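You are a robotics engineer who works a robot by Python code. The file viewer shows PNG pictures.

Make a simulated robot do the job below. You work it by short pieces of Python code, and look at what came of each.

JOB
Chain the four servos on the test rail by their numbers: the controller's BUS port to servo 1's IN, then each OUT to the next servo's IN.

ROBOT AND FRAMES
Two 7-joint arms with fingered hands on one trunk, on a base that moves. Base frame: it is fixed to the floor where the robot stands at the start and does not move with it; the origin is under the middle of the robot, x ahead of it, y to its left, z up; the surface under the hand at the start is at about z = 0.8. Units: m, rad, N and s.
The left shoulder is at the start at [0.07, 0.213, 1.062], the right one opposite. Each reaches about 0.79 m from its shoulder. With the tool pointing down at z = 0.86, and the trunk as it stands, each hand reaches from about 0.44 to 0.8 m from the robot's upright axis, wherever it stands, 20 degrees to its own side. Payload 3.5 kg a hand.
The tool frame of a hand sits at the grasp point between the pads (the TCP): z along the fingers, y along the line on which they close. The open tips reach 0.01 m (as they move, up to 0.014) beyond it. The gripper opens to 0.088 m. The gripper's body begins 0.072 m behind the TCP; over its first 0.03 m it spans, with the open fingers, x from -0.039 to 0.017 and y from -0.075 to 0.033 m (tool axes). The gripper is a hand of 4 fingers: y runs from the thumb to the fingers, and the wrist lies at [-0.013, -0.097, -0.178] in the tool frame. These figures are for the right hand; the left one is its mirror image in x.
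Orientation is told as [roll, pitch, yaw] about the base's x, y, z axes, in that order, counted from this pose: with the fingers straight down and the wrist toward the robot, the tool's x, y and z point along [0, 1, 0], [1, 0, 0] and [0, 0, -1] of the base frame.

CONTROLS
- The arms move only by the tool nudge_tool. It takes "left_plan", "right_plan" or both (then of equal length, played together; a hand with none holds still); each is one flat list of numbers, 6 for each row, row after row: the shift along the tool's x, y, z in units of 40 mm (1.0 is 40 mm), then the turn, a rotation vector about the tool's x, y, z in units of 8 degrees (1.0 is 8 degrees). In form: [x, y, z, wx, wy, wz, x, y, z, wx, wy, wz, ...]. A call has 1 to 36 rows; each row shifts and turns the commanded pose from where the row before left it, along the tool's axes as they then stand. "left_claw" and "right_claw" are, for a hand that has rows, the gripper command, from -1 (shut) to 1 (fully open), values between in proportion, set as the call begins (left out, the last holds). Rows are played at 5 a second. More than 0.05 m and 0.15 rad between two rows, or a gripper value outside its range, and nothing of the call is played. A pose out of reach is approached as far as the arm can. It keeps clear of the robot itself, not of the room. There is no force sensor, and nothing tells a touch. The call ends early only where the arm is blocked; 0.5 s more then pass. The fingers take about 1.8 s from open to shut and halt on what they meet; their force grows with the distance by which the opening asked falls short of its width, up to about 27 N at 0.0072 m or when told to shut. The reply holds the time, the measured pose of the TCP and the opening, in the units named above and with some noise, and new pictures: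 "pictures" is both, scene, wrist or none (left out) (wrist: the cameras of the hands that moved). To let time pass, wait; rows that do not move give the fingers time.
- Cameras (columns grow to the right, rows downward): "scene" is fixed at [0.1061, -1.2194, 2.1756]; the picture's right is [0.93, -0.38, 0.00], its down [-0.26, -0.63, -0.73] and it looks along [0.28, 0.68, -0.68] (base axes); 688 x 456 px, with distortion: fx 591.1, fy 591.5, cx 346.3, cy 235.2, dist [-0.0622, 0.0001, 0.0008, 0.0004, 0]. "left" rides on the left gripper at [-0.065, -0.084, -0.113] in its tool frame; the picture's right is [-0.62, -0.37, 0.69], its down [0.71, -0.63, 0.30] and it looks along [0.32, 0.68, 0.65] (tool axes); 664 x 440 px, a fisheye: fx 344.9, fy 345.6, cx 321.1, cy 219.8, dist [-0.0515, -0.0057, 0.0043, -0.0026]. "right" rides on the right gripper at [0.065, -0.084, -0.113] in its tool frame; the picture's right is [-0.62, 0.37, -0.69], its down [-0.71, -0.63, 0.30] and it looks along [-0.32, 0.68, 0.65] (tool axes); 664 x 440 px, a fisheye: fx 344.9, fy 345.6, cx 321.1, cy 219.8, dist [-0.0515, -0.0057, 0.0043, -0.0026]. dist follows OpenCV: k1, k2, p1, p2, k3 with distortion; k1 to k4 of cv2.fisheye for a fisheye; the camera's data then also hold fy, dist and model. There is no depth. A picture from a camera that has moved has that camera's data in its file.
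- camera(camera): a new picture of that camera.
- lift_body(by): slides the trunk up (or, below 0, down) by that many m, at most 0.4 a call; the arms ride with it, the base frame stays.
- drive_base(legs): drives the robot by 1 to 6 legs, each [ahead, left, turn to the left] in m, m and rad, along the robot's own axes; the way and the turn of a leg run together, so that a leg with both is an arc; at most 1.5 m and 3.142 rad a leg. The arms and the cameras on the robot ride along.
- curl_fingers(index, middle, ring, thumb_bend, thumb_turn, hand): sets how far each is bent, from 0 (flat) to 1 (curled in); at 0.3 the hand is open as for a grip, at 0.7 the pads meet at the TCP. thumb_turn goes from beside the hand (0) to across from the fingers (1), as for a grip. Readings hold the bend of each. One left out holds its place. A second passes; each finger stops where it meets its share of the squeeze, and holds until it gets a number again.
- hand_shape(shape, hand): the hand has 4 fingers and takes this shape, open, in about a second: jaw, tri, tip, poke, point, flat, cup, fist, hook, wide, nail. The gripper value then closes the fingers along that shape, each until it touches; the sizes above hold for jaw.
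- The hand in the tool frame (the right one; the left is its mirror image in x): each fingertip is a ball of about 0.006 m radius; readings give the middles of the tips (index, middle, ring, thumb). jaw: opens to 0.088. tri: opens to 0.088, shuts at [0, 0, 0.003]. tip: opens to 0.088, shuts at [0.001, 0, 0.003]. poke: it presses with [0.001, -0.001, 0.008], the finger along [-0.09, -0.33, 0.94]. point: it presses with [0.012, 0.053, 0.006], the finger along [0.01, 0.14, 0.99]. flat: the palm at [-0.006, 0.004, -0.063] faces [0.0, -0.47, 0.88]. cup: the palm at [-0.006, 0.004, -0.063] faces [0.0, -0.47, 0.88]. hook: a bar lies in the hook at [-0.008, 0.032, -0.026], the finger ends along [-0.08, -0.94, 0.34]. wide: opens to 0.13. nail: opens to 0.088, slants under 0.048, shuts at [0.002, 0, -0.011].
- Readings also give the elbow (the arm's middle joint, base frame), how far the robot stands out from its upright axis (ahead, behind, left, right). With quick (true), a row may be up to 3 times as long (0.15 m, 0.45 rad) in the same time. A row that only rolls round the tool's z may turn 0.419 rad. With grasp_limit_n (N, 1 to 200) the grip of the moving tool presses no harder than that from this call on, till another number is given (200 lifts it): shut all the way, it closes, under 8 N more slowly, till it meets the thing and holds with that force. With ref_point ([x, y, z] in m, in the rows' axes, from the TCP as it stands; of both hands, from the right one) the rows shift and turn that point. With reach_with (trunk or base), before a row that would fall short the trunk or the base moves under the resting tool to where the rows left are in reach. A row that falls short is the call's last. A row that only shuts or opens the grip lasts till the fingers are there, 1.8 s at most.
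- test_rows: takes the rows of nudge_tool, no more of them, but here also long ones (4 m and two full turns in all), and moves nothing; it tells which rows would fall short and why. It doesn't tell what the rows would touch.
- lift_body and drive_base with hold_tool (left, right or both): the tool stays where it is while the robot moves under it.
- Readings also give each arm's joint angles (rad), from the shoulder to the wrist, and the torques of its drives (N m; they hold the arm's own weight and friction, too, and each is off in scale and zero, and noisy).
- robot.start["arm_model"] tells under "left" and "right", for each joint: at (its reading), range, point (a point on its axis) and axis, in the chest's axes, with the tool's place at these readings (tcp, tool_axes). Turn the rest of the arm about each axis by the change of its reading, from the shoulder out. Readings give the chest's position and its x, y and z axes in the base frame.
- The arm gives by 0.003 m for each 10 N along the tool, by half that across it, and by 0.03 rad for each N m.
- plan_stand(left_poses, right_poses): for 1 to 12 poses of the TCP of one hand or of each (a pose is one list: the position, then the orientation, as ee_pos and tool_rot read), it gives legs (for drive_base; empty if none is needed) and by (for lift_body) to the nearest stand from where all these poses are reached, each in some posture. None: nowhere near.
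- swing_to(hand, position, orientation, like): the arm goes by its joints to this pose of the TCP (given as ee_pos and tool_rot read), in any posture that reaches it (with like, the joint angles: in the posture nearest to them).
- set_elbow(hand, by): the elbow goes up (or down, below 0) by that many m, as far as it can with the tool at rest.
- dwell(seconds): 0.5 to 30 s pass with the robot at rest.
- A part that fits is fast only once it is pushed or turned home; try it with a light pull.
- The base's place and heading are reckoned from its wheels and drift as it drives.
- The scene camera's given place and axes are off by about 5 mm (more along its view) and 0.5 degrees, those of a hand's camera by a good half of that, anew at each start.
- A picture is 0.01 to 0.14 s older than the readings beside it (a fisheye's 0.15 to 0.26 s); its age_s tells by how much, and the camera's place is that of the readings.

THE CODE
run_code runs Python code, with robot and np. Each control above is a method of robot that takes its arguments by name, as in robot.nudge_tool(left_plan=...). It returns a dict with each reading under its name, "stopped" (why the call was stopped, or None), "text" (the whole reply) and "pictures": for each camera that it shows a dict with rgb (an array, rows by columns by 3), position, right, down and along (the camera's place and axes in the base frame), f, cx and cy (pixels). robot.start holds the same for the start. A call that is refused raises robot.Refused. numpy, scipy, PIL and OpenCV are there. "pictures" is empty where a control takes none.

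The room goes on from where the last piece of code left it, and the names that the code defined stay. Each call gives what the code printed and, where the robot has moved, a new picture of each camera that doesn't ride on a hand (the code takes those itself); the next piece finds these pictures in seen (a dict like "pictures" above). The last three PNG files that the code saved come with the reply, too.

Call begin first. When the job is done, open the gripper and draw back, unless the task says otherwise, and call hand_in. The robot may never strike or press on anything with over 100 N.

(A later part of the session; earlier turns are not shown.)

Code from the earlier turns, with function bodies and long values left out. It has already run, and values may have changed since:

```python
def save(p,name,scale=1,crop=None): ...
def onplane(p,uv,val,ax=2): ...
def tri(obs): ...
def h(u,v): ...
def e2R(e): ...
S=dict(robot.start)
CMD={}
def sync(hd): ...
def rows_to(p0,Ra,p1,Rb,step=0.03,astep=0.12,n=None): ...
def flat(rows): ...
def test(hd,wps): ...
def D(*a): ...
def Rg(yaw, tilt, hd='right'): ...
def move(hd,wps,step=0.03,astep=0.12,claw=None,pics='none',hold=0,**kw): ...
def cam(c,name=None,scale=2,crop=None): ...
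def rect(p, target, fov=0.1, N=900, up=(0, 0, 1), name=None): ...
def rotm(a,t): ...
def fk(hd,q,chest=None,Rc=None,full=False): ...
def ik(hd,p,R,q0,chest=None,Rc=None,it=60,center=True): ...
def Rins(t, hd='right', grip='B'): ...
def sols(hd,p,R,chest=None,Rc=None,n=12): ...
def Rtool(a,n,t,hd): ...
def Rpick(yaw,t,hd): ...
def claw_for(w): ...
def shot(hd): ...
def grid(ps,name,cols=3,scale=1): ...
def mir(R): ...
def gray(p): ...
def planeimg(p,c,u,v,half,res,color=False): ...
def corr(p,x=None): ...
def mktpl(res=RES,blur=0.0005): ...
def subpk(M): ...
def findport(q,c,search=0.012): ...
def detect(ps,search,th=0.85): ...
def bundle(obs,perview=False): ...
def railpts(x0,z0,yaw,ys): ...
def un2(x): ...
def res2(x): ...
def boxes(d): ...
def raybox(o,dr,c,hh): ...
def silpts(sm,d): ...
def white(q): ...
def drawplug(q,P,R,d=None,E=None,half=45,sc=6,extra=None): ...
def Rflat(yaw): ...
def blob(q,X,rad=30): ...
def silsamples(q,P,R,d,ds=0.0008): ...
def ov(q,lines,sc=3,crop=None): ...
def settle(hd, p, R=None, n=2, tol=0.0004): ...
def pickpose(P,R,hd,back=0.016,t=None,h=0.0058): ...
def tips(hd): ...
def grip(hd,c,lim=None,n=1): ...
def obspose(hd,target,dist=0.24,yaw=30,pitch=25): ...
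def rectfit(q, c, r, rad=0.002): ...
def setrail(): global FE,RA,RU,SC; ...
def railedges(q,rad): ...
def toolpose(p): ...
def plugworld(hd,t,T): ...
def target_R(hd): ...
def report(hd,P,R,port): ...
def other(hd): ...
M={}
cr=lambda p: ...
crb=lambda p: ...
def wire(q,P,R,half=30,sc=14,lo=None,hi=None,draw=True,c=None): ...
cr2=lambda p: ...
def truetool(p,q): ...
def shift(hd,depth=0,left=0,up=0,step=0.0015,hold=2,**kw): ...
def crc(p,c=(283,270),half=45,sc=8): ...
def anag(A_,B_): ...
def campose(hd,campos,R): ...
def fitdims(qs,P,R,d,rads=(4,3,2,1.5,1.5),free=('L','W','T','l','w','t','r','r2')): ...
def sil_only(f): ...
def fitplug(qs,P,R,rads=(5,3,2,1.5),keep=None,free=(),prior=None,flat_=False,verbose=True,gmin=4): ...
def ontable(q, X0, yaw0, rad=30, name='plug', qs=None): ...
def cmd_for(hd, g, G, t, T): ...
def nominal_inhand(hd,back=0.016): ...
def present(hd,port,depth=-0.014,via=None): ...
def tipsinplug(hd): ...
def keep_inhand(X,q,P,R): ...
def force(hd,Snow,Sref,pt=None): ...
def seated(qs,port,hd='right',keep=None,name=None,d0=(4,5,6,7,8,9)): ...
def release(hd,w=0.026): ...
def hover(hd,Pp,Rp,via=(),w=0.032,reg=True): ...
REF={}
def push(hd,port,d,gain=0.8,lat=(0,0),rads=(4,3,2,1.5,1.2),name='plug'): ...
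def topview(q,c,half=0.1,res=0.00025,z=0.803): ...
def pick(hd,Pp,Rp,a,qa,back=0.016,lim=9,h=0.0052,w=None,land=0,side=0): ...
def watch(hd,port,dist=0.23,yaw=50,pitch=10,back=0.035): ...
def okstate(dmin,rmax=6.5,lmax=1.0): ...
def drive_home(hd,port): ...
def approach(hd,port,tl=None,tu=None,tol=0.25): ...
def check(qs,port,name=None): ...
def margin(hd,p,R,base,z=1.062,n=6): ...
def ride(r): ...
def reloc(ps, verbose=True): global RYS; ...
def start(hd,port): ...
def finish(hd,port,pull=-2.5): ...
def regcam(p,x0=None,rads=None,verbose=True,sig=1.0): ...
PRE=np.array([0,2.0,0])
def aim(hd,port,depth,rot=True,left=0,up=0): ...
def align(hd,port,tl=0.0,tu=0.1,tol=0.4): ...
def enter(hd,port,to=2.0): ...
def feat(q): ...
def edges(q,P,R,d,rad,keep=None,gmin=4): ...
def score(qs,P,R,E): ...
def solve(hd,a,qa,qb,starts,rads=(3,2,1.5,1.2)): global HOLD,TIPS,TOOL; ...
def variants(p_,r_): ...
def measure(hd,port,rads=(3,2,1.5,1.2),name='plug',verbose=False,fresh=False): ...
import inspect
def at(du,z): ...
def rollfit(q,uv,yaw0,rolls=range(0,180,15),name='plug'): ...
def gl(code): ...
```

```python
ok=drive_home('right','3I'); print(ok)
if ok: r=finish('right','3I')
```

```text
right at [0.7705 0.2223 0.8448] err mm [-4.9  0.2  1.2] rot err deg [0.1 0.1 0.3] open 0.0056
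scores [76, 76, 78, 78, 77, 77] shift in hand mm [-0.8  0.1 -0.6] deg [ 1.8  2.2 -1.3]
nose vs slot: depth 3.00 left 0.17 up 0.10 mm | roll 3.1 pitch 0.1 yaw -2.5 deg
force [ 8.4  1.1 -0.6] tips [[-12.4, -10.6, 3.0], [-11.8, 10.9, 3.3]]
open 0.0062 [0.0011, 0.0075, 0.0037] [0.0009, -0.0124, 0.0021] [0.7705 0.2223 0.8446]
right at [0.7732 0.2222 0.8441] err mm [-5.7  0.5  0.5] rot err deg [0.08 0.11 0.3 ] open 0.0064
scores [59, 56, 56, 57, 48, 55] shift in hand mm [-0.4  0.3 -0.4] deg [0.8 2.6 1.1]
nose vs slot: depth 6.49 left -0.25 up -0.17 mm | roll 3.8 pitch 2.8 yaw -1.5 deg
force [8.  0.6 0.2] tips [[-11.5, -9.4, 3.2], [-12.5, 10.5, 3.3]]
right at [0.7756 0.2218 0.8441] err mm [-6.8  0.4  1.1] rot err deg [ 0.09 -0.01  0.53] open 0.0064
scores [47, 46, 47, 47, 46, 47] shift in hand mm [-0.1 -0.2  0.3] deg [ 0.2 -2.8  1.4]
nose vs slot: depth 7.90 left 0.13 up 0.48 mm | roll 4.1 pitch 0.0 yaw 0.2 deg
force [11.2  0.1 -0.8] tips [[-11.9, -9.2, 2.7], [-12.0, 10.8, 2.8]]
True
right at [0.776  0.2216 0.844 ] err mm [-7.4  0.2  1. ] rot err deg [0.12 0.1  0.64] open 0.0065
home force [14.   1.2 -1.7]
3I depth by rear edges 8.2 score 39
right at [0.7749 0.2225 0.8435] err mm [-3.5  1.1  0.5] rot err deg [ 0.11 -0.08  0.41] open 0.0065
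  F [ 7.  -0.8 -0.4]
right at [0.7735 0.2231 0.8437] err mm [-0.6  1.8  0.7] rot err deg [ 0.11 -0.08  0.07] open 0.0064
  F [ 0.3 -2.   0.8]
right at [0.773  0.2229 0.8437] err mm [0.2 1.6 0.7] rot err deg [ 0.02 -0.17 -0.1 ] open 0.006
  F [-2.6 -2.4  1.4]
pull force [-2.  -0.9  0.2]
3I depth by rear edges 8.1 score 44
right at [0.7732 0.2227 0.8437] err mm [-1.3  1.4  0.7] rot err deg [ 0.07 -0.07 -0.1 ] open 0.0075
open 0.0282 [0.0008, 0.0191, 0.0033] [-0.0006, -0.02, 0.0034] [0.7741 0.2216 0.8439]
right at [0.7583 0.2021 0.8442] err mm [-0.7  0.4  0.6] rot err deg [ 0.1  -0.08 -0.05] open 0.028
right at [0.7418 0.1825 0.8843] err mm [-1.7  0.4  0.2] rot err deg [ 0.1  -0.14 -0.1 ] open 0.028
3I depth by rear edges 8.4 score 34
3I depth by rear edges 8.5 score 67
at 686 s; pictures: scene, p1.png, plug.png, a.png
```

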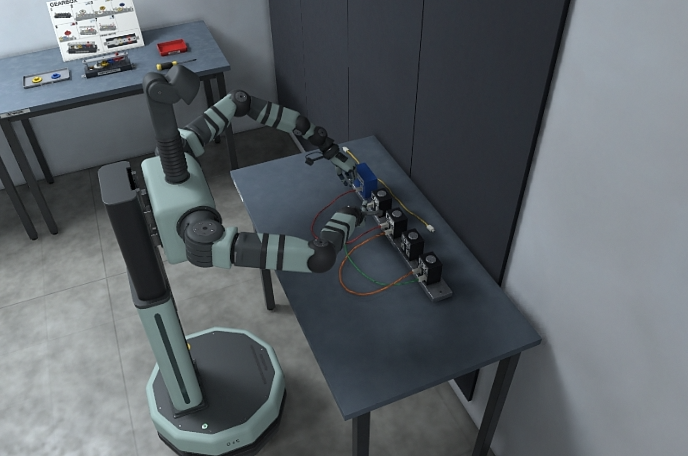

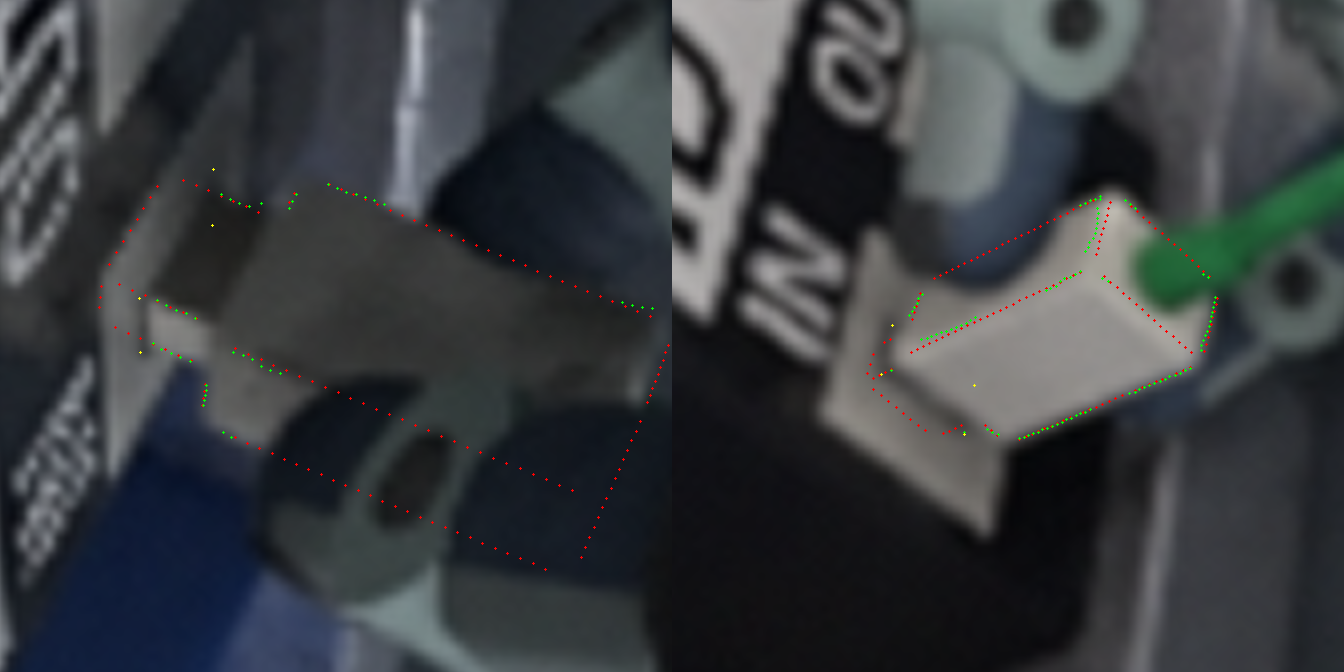

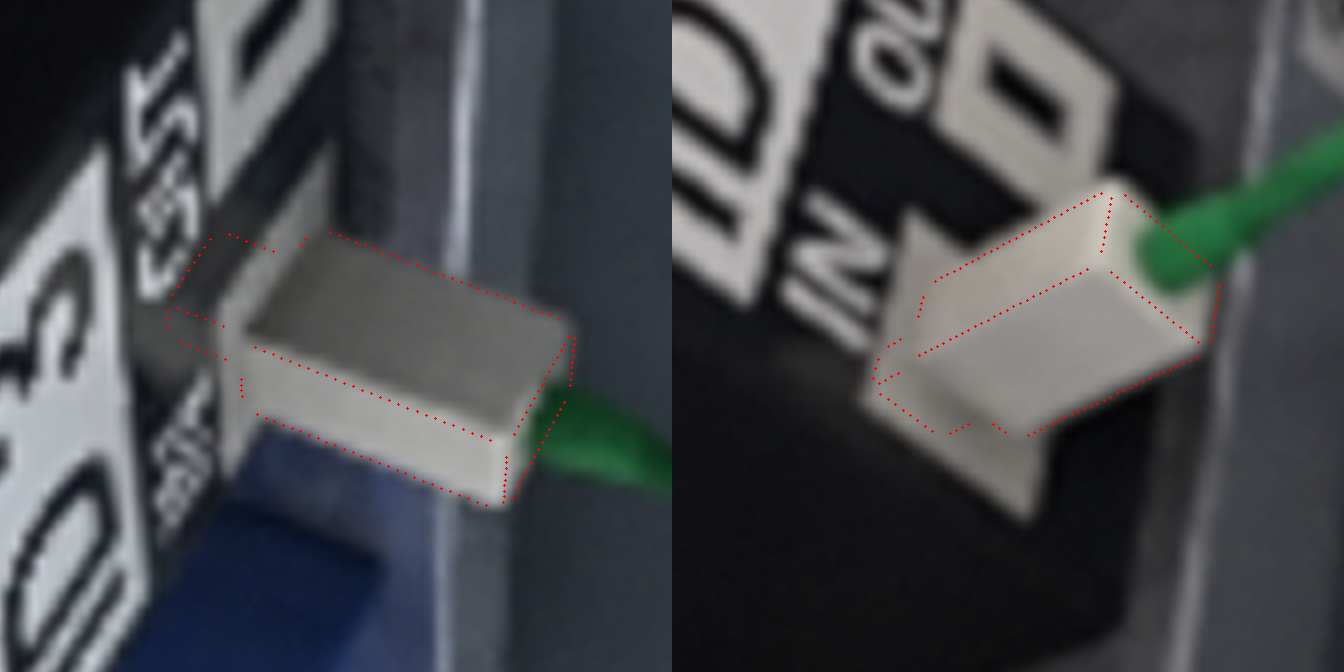

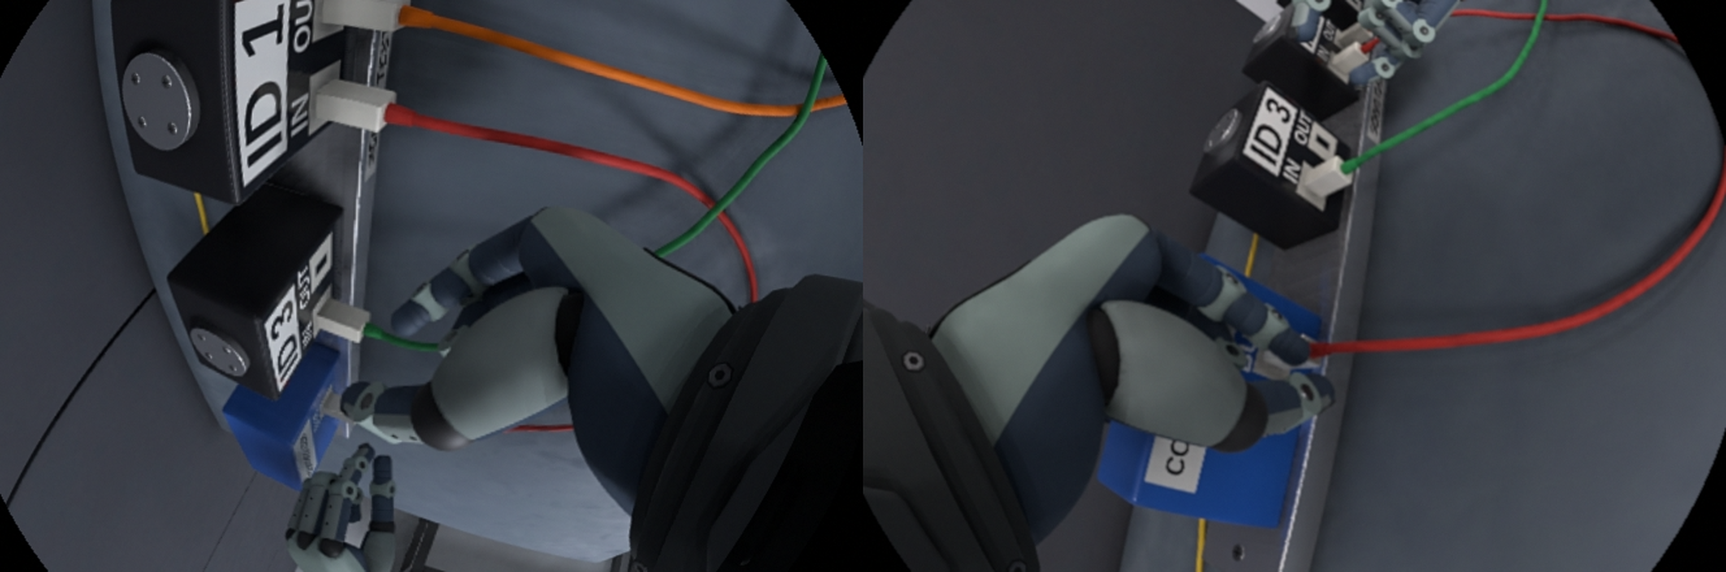

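```python
p,R=CMD['left']
move('left',[(p+np.array([-0.01,0.02,0.07]),R),(np.array([0.68,0.44,1.02]),e2R(D(0,-10,-10)))])
p,R=CMD['right']
move('right',[(p+np.array([-0.01,0.0,0.07]),R),(np.array([0.64,0.0,1.02]),e2R(D(0,-10,10)))])
for base in [(0.11,0.35),(0.11,0.42),(0.11,0.5),(0.14,0.35)]:
    print(base,[[margin('left',np.array([0.855,0.615,0.808]),Rpick(-90,t_,'left'),base,z_) for t_ in (-15,0,15)] for z_ in (1.0,1.06,1.12)])
a=shot('right');b=shot('left'); qa=regcam(a); qb=regcam(b)
grid([b,a],'a',2,1.3)
save(cam('scene'),'b',4,(230,120,550,430))
```

```text
left at [0.6801 0.4409 1.0192] err mm [ 0.1  0.9 -0.8] rot err deg [-0.21 -0.22  0.06] open 0.0074
right at [ 0.6395 -0.0014  1.0207] err mm [-0.5 -1.4  0.7] rot err deg [-0.39 -0.04 -0.16] open 0.028
(0.11, 0.35) [[np.float64(0.4), np.float64(0.47), np.float64(0.23)], [np.float64(0.38), np.float64(0.35), None], [None, None, None]]
(0.11, 0.42) [[np.float64(0.22), np.float64(0.42), np.float64(0.49)], [np.float64(0.25), np.float64(0.41), np.float64(0.38)], [None, None, None]]
(0.11, 0.5) [[None, np.float64(0.24), np.float64(0.39)], [None, None, np.float64(0.39)], [None, None, None]]
(0.14, 0.35) [[np.float64(0.15), np.float64(0.61), np.float64(0.75)], [np.float64(0.6), np.float64(0.64), np.float64(0.72)], [np.float64(0.45), np.float64(0.32), np.float64(0.54)]]
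right reg 464 med 0.08 dx mm [-0.6 -0.1 -0.9]
left reg 269 med 0.08 dx mm [ 0.8 -0.9  0. ]
at 696 s; pictures: scene, a.png, b.png
```

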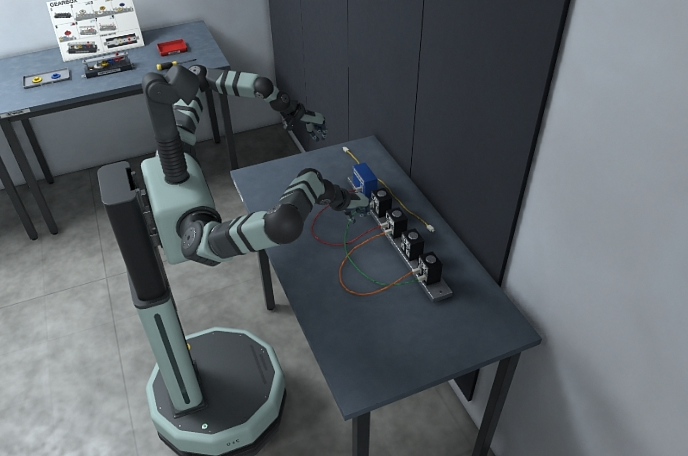

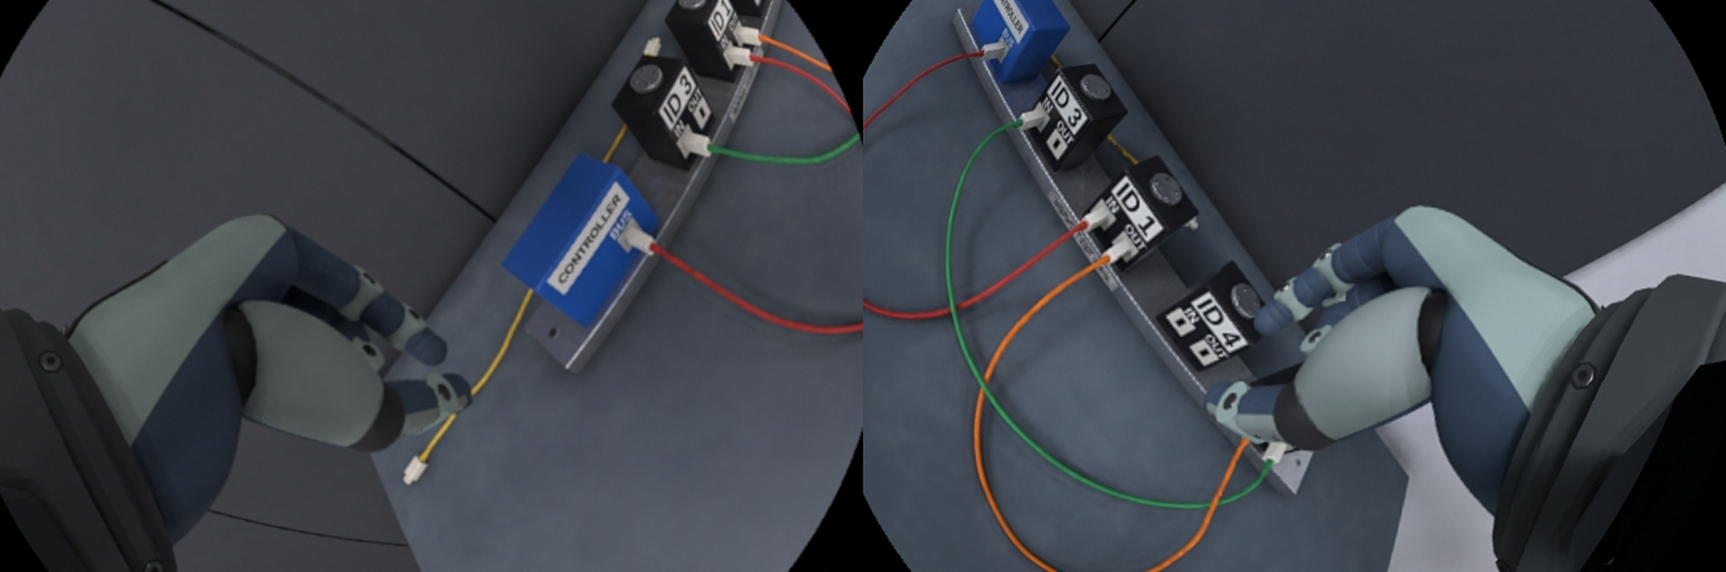

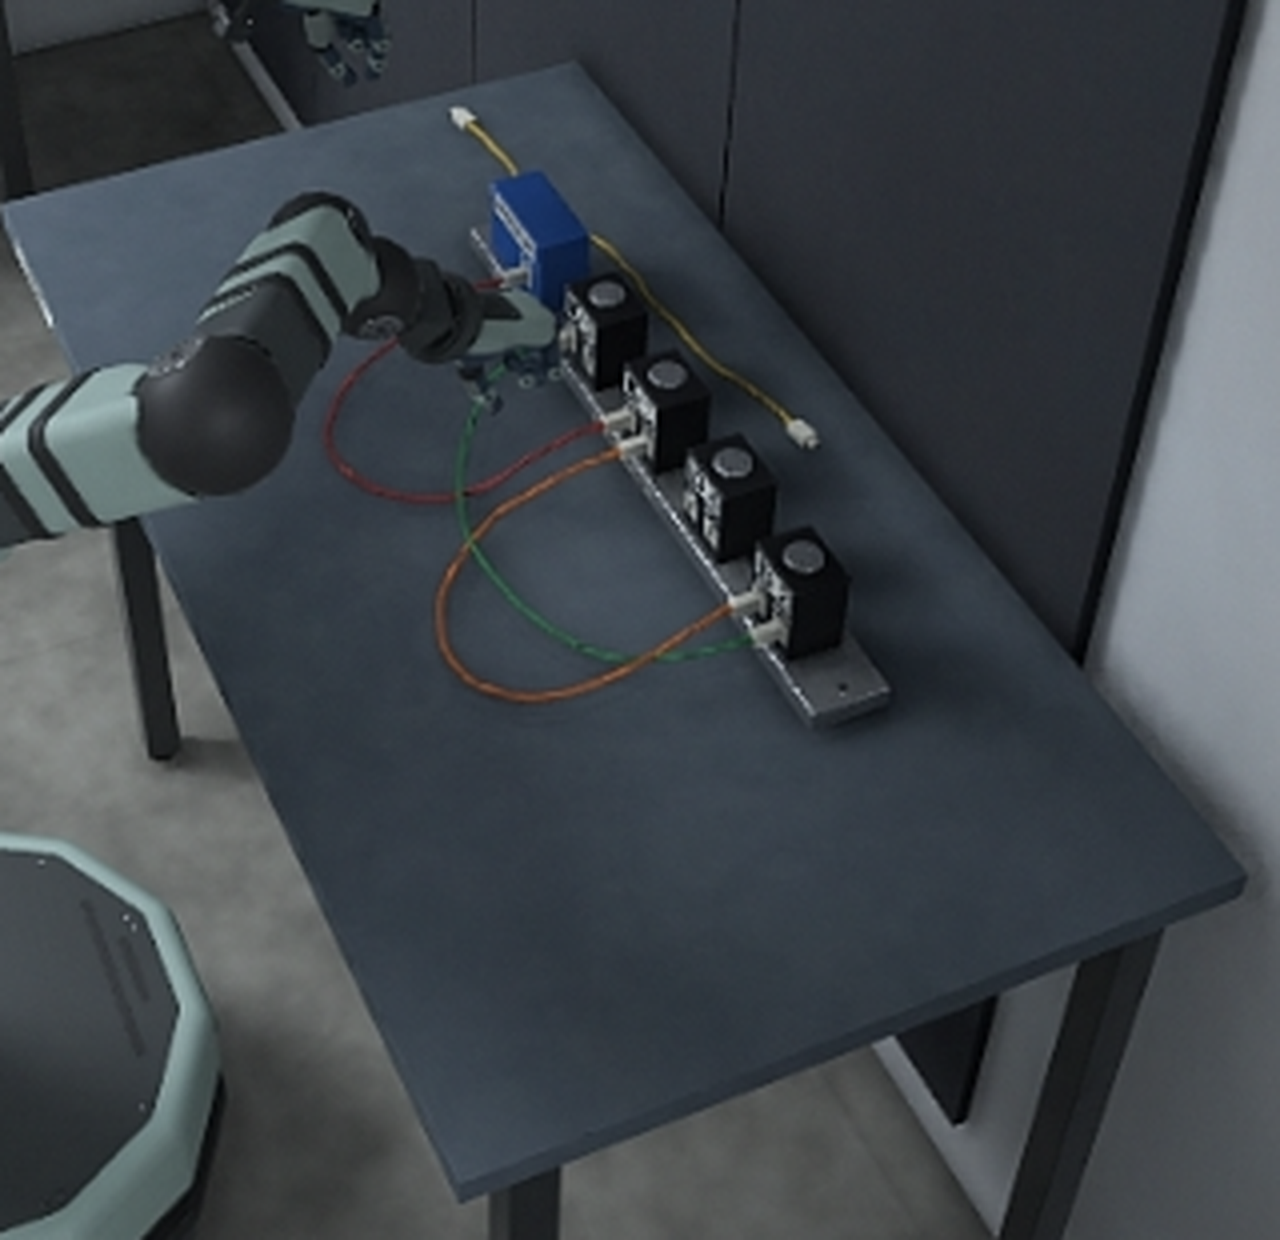

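```python
ride(robot.drive_base(legs=[[0.03,0.185,0]]))
ride(robot.lift_body(by=-0.05))
move('left',[(np.array([0.68,0.48,1.0]),e2R(D(0,-10,-10)))])
move('right',[(np.array([0.66,0.08,1.0]),e2R(D(0,-10,10)))])
a=shot('right');b=shot('left');reloc([a,b])
wl=[(np.array([0.78,0.56,0.95]),Rpick(-90,0,'left')),(np.array([0.84,0.60,0.87]),Rpick(-90,5,'left'))]
r=test('left',wl+[(np.array([0.855,0.615,0.808]),Rpick(-90,5,'left'))])
if 'every row is in reach' in r:
    move('left',wl,claw=claw_for(0.032),hold=2)
    a=shot('left'); qa=regcam(a); save(a,'a',2)
```

```text
base [0.1387, 0.3573, 0.006] [0.1448, 0.356, 1.1201]
base [0.1386, 0.3573, 0.006] [0.1442, 0.3537, 1.0708]
left at [0.6813 0.4786 0.9993] err mm [ 1.3 -1.4 -0.7] rot err deg [-0.12 -0.01  0.07] open 0.0074
right at [0.6611 0.0776 0.9969] err mm [ 1.1 -2.4 -3.1] rot err deg [ 0.05  0.04 -0.02] open 0.028
right reg n 498 493 med 0.08 dx mm [-0.1  1.3 -0.6] mrad [-3.4 -0.4  1.5] rects [0, 1, 2, 3, 4, 5, 6, 7, 9, 10, 11, 12, 13]
left reg n 237 234 med 0.08 dx mm [ 1.  -1.1 -0. ] mrad [0.4 0.4 3.2] rects [0, 1, 2, 9, 13]
  yaw mrad 2.6 shift at rail mm [1.3 1.5 0.8]
right reg n 498 493 med 0.08 dx mm [-0.3  0.2  0.2] mrad [-1.2 -1.3  0.2] rects [0, 1, 2, 3, 4, 5, 6, 7, 9, 10, 11, 12, 13]
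left reg n 237 234 med 0.08 dx mm [ 0.4 -0.3  0.6] mrad [-0.8 -0.5  1.6] rects [0, 1, 2, 9, 13]
  yaw mrad 0.3 shift at rail mm [0.  0.  0.8]
every row is in reach
left fingertips at the last pose, as now bent (base frame): [[0.866, 0.615, 0.804], [0.853, 0.627, 0.846], [0.85, 0.642, 0.851], [0.847, 0.616, 0.805]]
left at [0.842  0.6019 0.869 ] err mm [ 2.   1.9 -1. ] rot err deg [ 0.13 -0.11 -0.11] open 0.0321
left reg 0 med nan dx mm [0. 0. 0.]
at 707 s; pictures: scene, a.png
```

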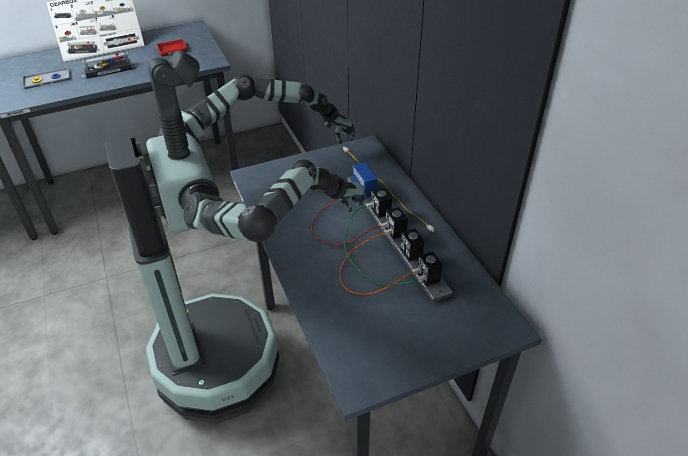

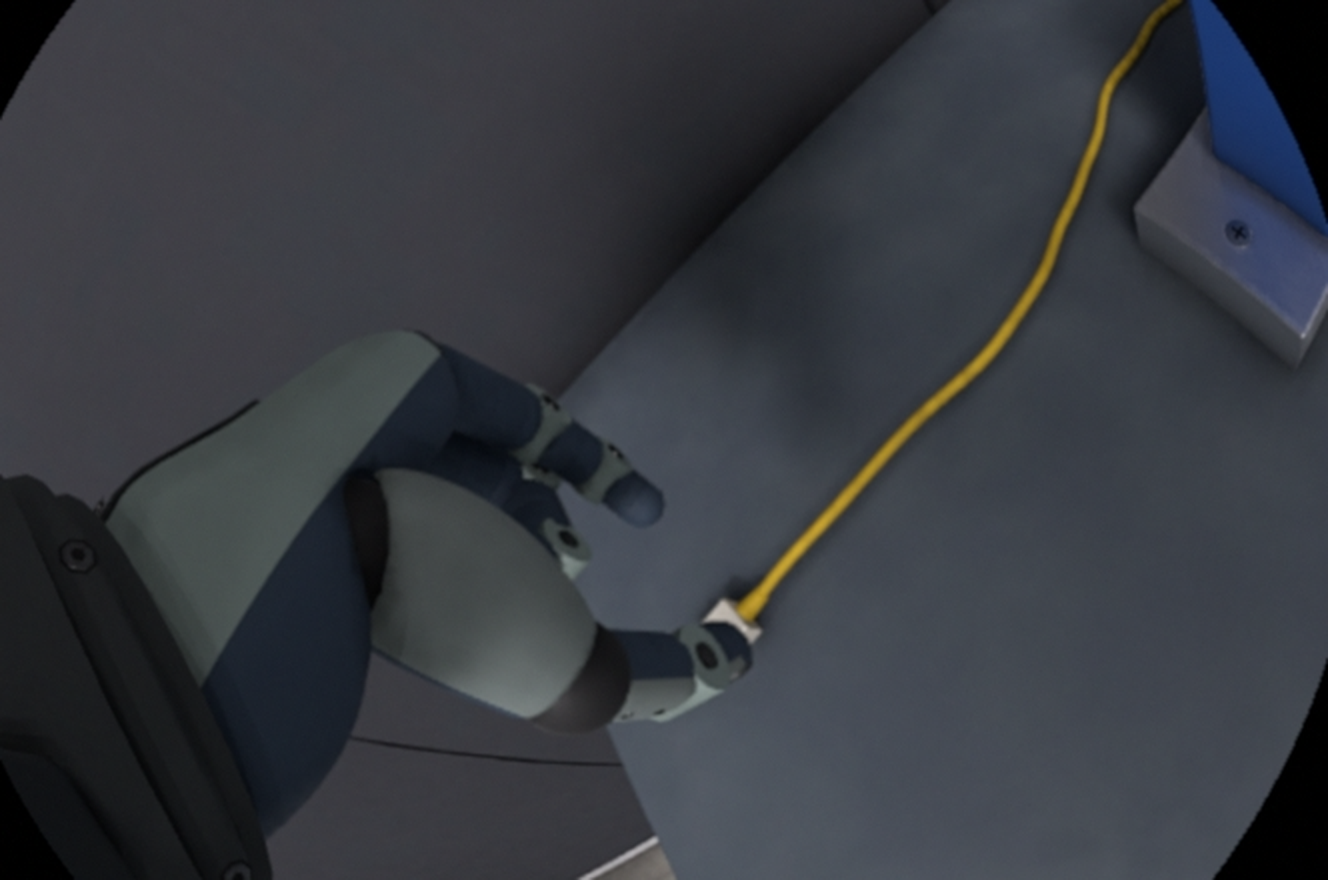

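```python
qa=corr(a)
rear=onplane(qa,h(745,613),0.805); c2=onplane(qa,h(830,520),0.802); print(rear,c2)
yw=np.degrees(np.arctan2(*(rear-c2)[[1,0]])); print(yw)
ax_=np.array([np.cos(np.radians(yw)),np.sin(np.radians(yw)),0])
mid=rear+0.012*ax_
move('left',[(mid+np.array([-0.018,0.012,0.035]),Rpick(yw-180,5,'left'))],hold=3)
a=shot('left'); qa=corr(a); save(a,'a',2)
Pp,Rp=ontable(qa,(rear+0.024*ax_)[:2],yw)
```

```text
[0.8546 0.615  0.805 ] [0.8612 0.577  0.802 ]
99.91280452651019
left at [0.8363 0.641  0.8397] err mm [ 1.8  2.1 -0.3] rot err deg [-0.    0.12 -0.17] open 0.0321
plug [0.8505 0.6392 0.8052] yaw 99.5 score 136 med 0.18
at 709 s; pictures: scene, a.png, plug.png
```

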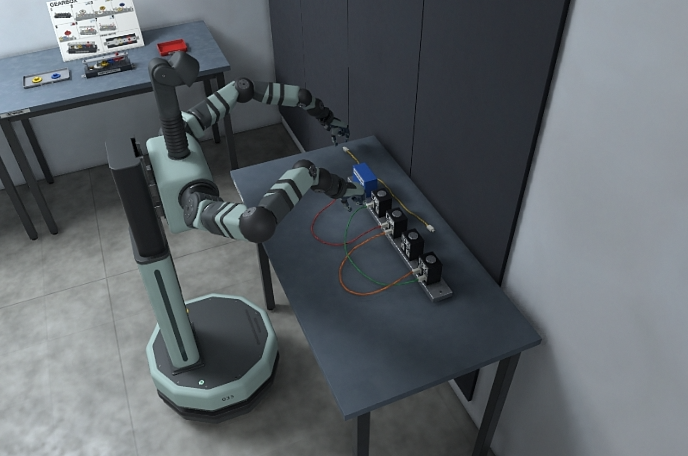

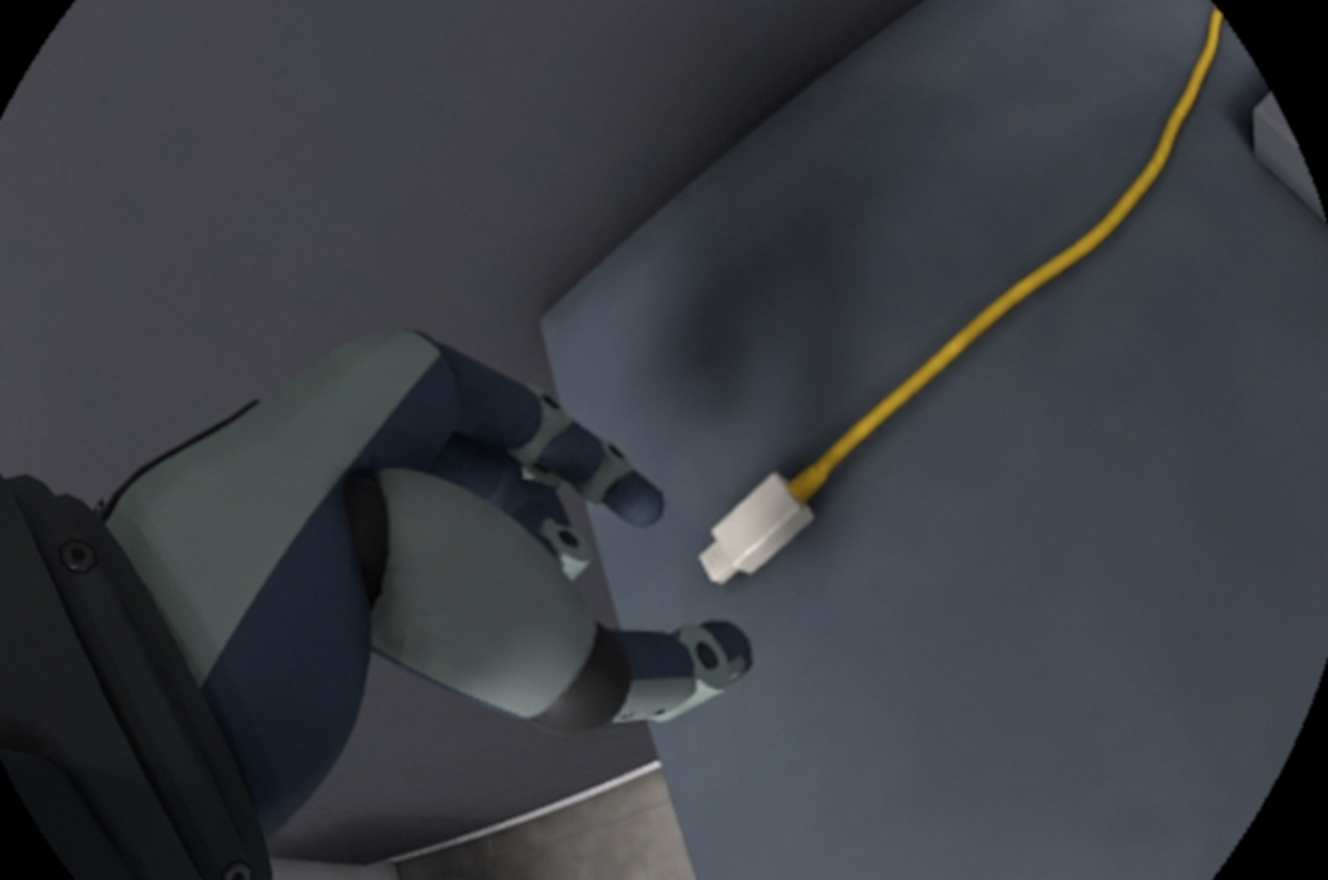

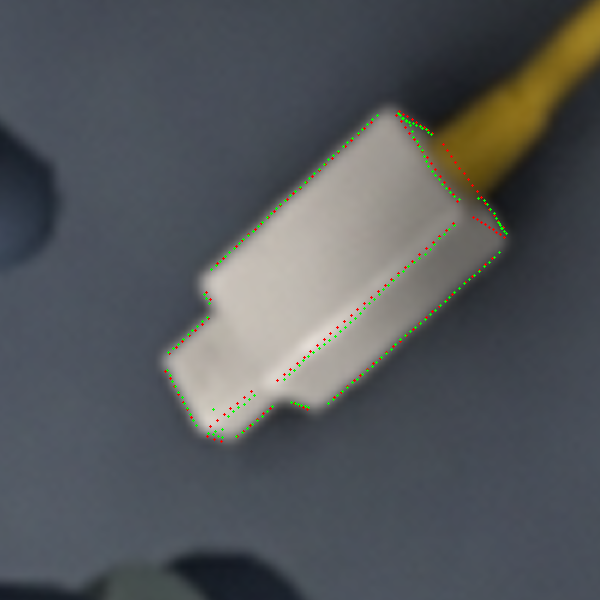

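```python
Pv=Pp-0.024*Rp[:,0]; Rv=Rflat(np.degrees(np.arctan2(Rp[1,0],Rp[0,0]))-180)
T0=5
try:
    CMD['left']=truetool(a,qa)
    pick('left',Pv,Rv,a,qa,back=0.012,lim=11,h=0.0058)
finally:
    T0=35
print(S['left_fingertips'])
```

```text
true-cmd [0. 0. 0.]
left at [0.8527 0.6292 0.8275] err mm [0.3 1.6 1. ] rot err deg [-0.08  0.22  0.28] open 0.0321
left at [0.8521 0.6282 0.8102] err mm [-0.3  0.6  1.7] rot err deg [-0.15 -0.03  0.22] open 0.0328
open 0.0224 [-0.0002, 0.0178, 0.0045] [0.0006, -0.0171, 0.0019] [0.8528 0.6299 0.8109]
open 0.0103 [-0.0025, 0.0095, 0.0033] [-0.0002, -0.0124, 0.0023] [0.8524 0.6282 0.8111]
left at [0.852  0.6284 0.8378] err mm [-0.4  0.8 -0.7] rot err deg [0.02 0.   0.28] open 0.0103
[[-0.0004, 0.0092, 0.0024], [0.0078, -0.0018, -0.049], [0.0209, -0.0043, -0.0556], [-0.001, -0.012, 0.0019]]
at 717 s; pictures: scene, pick.png
```

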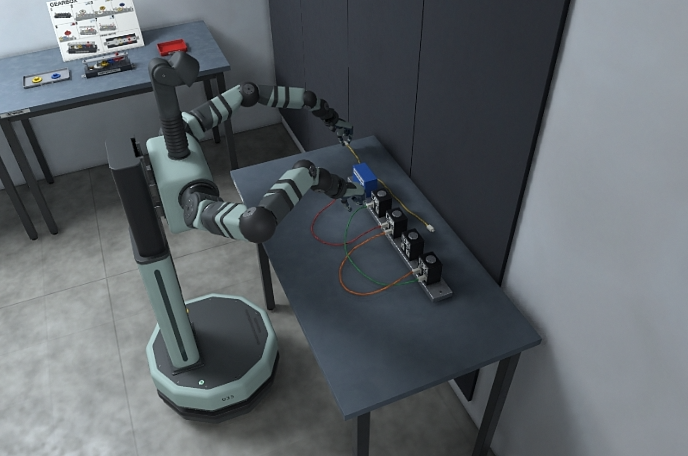

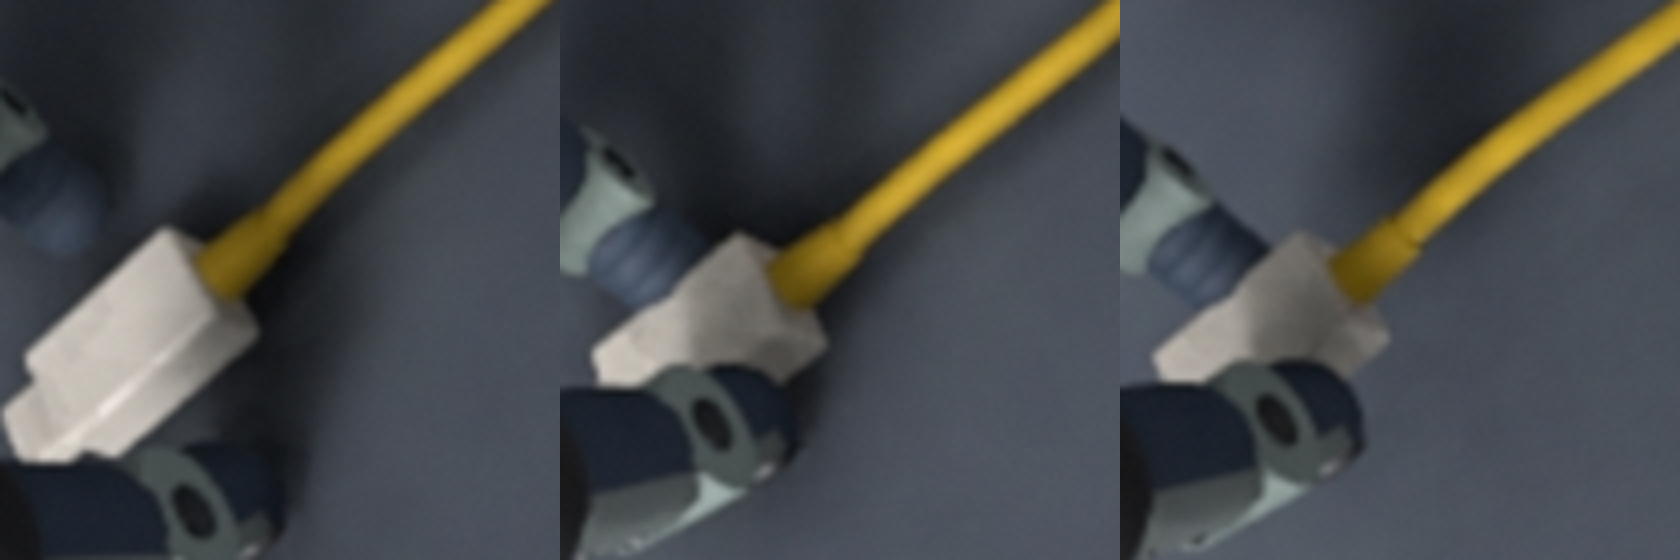

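```python
wl=[(np.array([0.86,0.62,0.92]),e2R(D(0,-15,5))),(np.array([0.875,0.61,1.05]),e2R(D(0,-35,5))),(np.array([0.875,0.60,1.2]),e2R(D(0,-55,5)))]
r=test('left',wl)
if 'every row is in reach' in r:
    move('left',wl,step=0.015,hold=2)
    a=shot('left'); b=shot('right'); grid([a,b],'a',2,1.3); print(S['left_fingertips'])
```

```text
every row is in reach
left fingertips at the last pose, as now bent (base frame): [[0.881, 0.6, 1.206], [0.832, 0.603, 1.227], [0.824, 0.617, 1.228], [0.868, 0.599, 1.189]]
left at [0.8741 0.5989 1.1996] err mm [-0.9 -1.1 -0.4] rot err deg [ 0.01 -0.06  0.27] open 0.0103
[[-0.0004, 0.0092, 0.0024], [0.0078, -0.0018, -0.049], [0.0209, -0.0043, -0.0556], [-0.001, -0.012, 0.0019]]
at 724 s; pictures: scene, a.png
```

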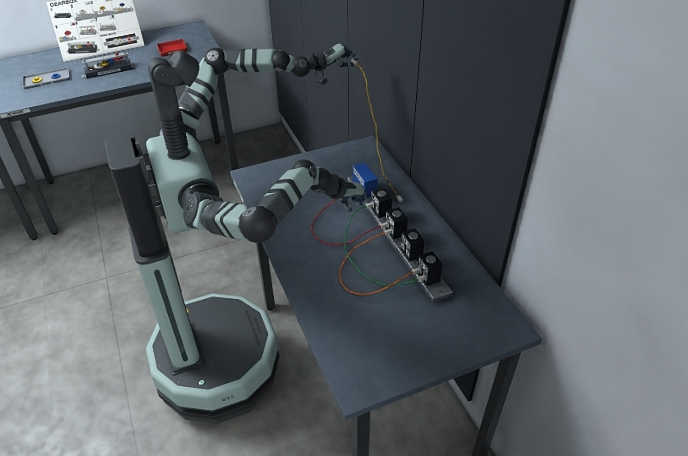

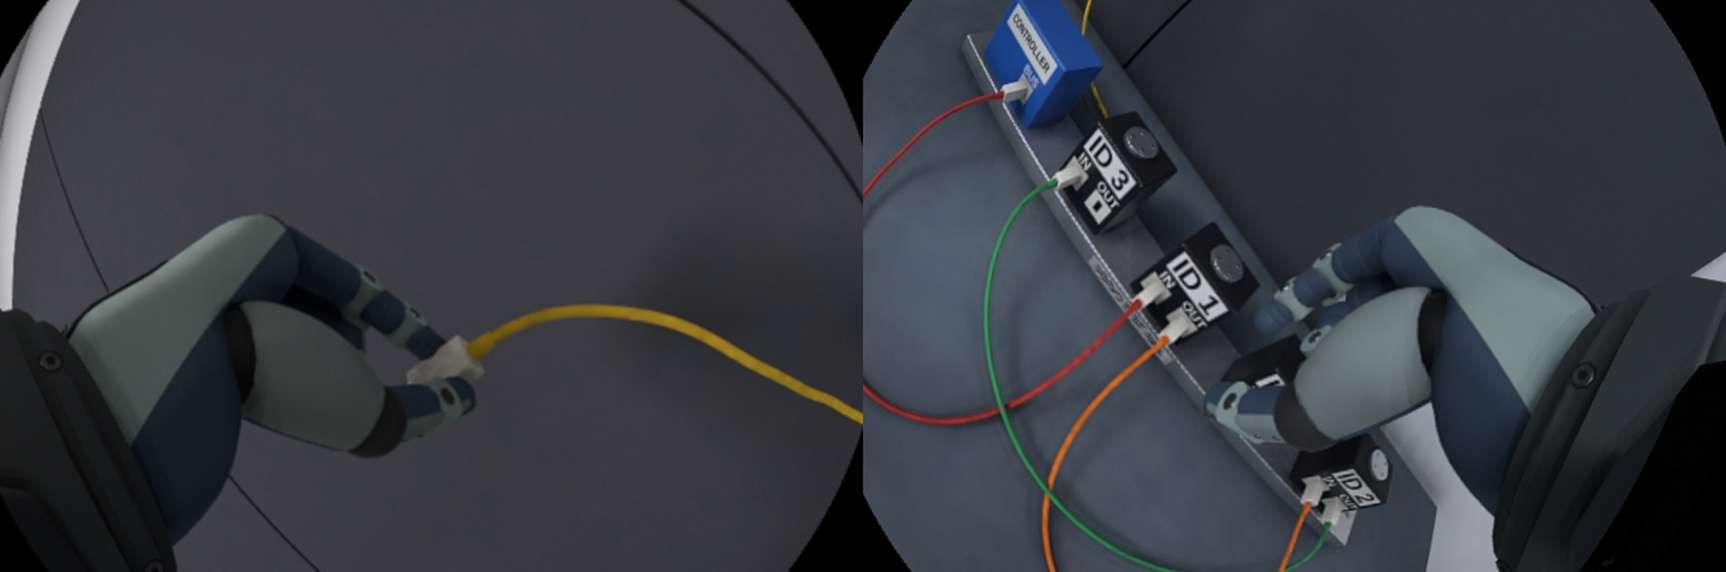

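```python
ride(robot.lift_body(by=0.13))
print(CMD['left'][0],S['left_ee_pos'])
wl=[(np.array([0.865,0.60,1.40]),e2R(D(0,-62,5))),(np.array([0.85,0.60,1.45]),e2R(D(0,-68,5)))]
r=test('left',wl)
if 'every row is in reach' in r:
    move('left',wl,step=0.006,hold=5)
    b=shot('right'); save(b,'a',1.5); print(S['left_fingertips'])
save(cam('scene'),'b',3,(250,0,520,280))
```

```text
base [0.1386, 0.3573, 0.006] [0.1449, 0.355, 1.1994]
[0.8739 0.5991 1.3302] [0.8739, 0.5991, 1.3302]
every row is in reach
left fingertips at the last pose, as now bent (base frame): [[0.857, 0.6, 1.458], [0.803, 0.604, 1.466], [0.796, 0.617, 1.467], [0.848, 0.599, 1.439]]
left at [0.8501 0.5985 1.4502] err mm [ 0.1 -1.5  0.2] rot err deg [-0.14 -0.08 -0.22] open 0.0086
[[-0.0007, 0.0091, 0.0027], [0.0064, -0.002, -0.0501], [0.0209, -0.0034, -0.0546], [-0.0007, -0.0117, 0.0021]]
at 735 s; pictures: scene, a.png, b.png
```

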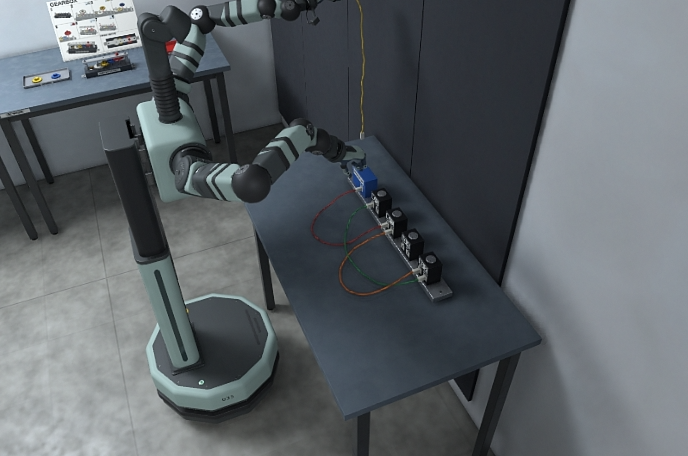

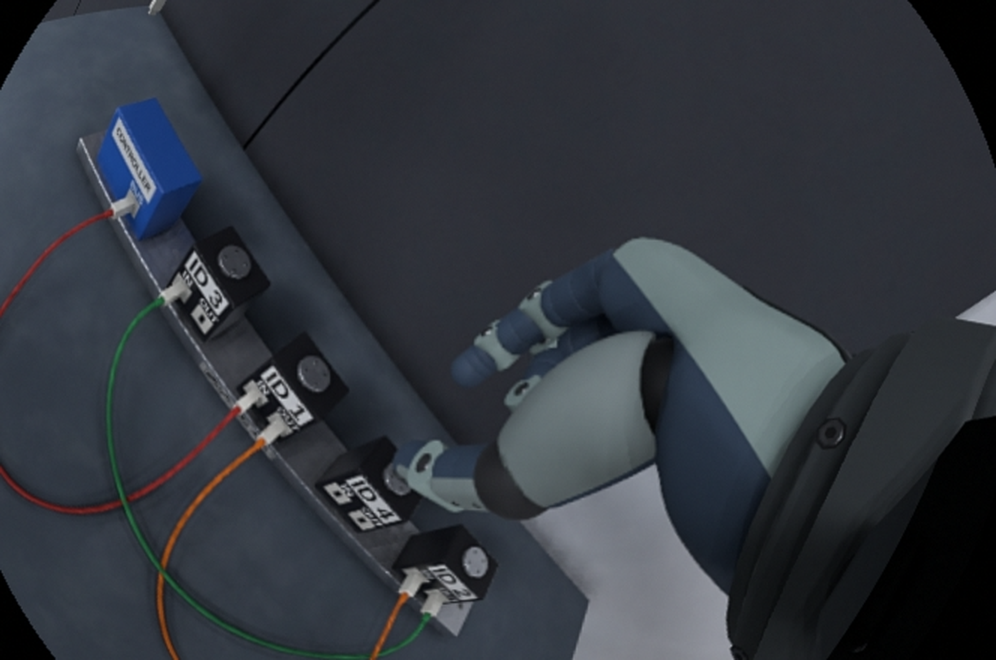

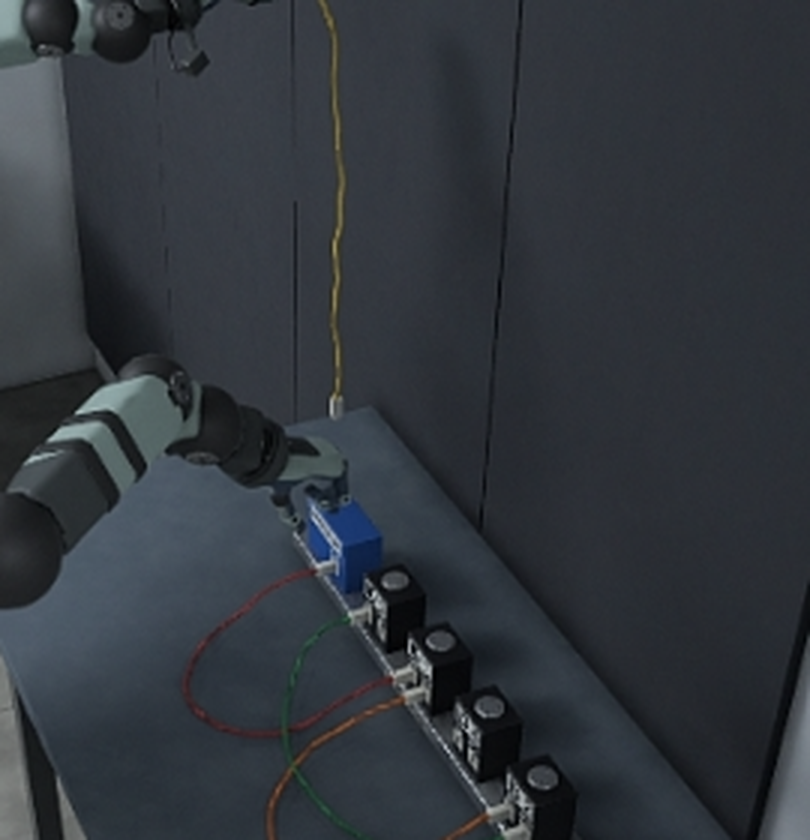

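```python
sc_=cam('scene'); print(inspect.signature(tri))
try:
    X=tri([corr(sc_) if False else sc_,corr(b)],[(362,139.3),(102,9.3)])
except Exception as e:
    print(e)
print(X)
for base,zc in [((0.11,-0.25),1.2),((0.11,-0.15),1.2)]:
    print(base,[margin('left',np.array([0.52,-0.14,1.42]),e2R(D(0,pt,yw_)),base,zc) for pt,yw_ in [(-68,0),(-68,-20),(-55,-20),(-80,-30),(-55,-40)]])
```

```text
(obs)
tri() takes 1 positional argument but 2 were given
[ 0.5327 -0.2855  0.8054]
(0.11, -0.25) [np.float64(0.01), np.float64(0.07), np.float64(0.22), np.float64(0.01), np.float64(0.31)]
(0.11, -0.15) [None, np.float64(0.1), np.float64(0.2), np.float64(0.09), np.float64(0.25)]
at 738 s; pictures: none, as the robot has not moved
```

```python
X=tri([(sc_,(362,139.3)),(corr(b),(102,9.3))]); print(X)
print(S['left_joint angles'])
for base,zc in [((0.11,-0.25),1.2),((0.11,-0.25),1.27)]:
    print(base,zc,[(pt,yw_,margin('left',np.array([0.53,-0.14,1.42]),e2R(D(0,pt,yw_)),base,zc)) for pt,yw_ in [(-55,-30),(-40,-20),(-45,-40),(-30,-30)]])
wl=[(np.array([0.72,0.58,1.44]),e2R(D(0,-55,-10))),(np.array([0.56,0.48,1.44]),e2R(D(0,-45,-30)))]
r=test('left',wl)
```

```text
(array([0.8887, 0.5387, 0.8952]), [array([-0.1, -0.7]), array([-0.5,  1.5])])
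[2.506, 0.585, 0.869, 1.363, 0.283, 0.571, -0.867]
(0.11, -0.25) 1.2 [(-55, -30, np.float64(0.28)), (-40, -20, None), (-45, -40, np.float64(0.48)), (-30, -30, np.float64(0.25))]
(0.11, -0.25) 1.27 [(-55, -30, np.float64(0.06)), (-40, -20, np.float64(0.22)), (-45, -40, np.float64(0.25)), (-30, -30, np.float64(0.33))]
every row is in reach
left fingertips at the last pose, as now bent (base frame): [[0.567, 0.475, 1.443], [0.531, 0.505, 1.473], [0.535, 0.519, 1.475], [0.555, 0.485, 1.428]]
at 741 s; pictures: scene
```

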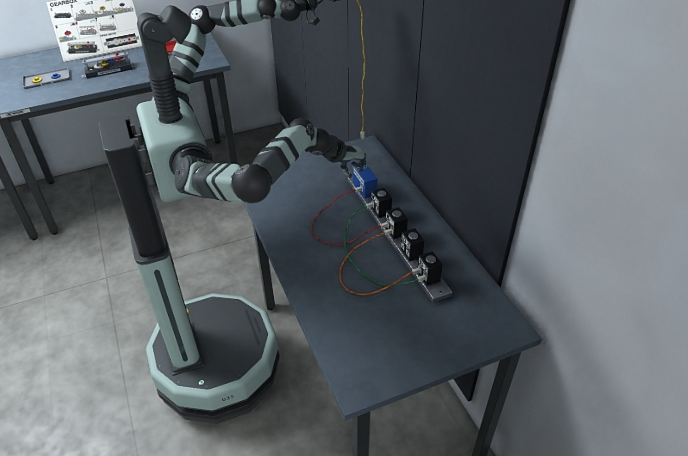

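```python
move('right',[(np.array([0.60,-0.05,1.15]),e2R(D(0,-20,20)))])
move('left',wl,step=0.012,hold=5)
ride(robot.drive_base(legs=[[-0.032,-0.30,-0.006]]))
ride(robot.drive_base(legs=[[0.0,-0.30,0]]))
robot.dwell(seconds=2)
b=shot('right'); save(b,'a',1.5); sc_=cam('scene'); save(sc_,'b',3,(230,0,520,400)); print(CMD['left'][0],S['left_fingertips'])
```

```text
right at [ 0.598  -0.0493  1.1516] err mm [-2.   0.7  1.6] rot err deg [ 0.1   0.04 -0.02] open 0.028
left at [0.5588 0.48   1.4389] err mm [-1.2  0.  -1.1] rot err deg [ 0.23 -0.17  0.2 ] open 0.008
base [0.1073, 0.0567, -0.002] [0.1126, 0.0549, 1.2019]
base [0.1056, -0.2465, -0.002] [0.1104, -0.2479, 1.2009]
[ 0.5284 -0.1242  1.4413] [[-0.0008, 0.0078, 0.0028], [0.0064, -0.002, -0.0501], [0.0209, -0.0034, -0.0546], [-0.001, -0.0132, 0.0022]]
at 762 s; pictures: scene, a.png, b.png
```

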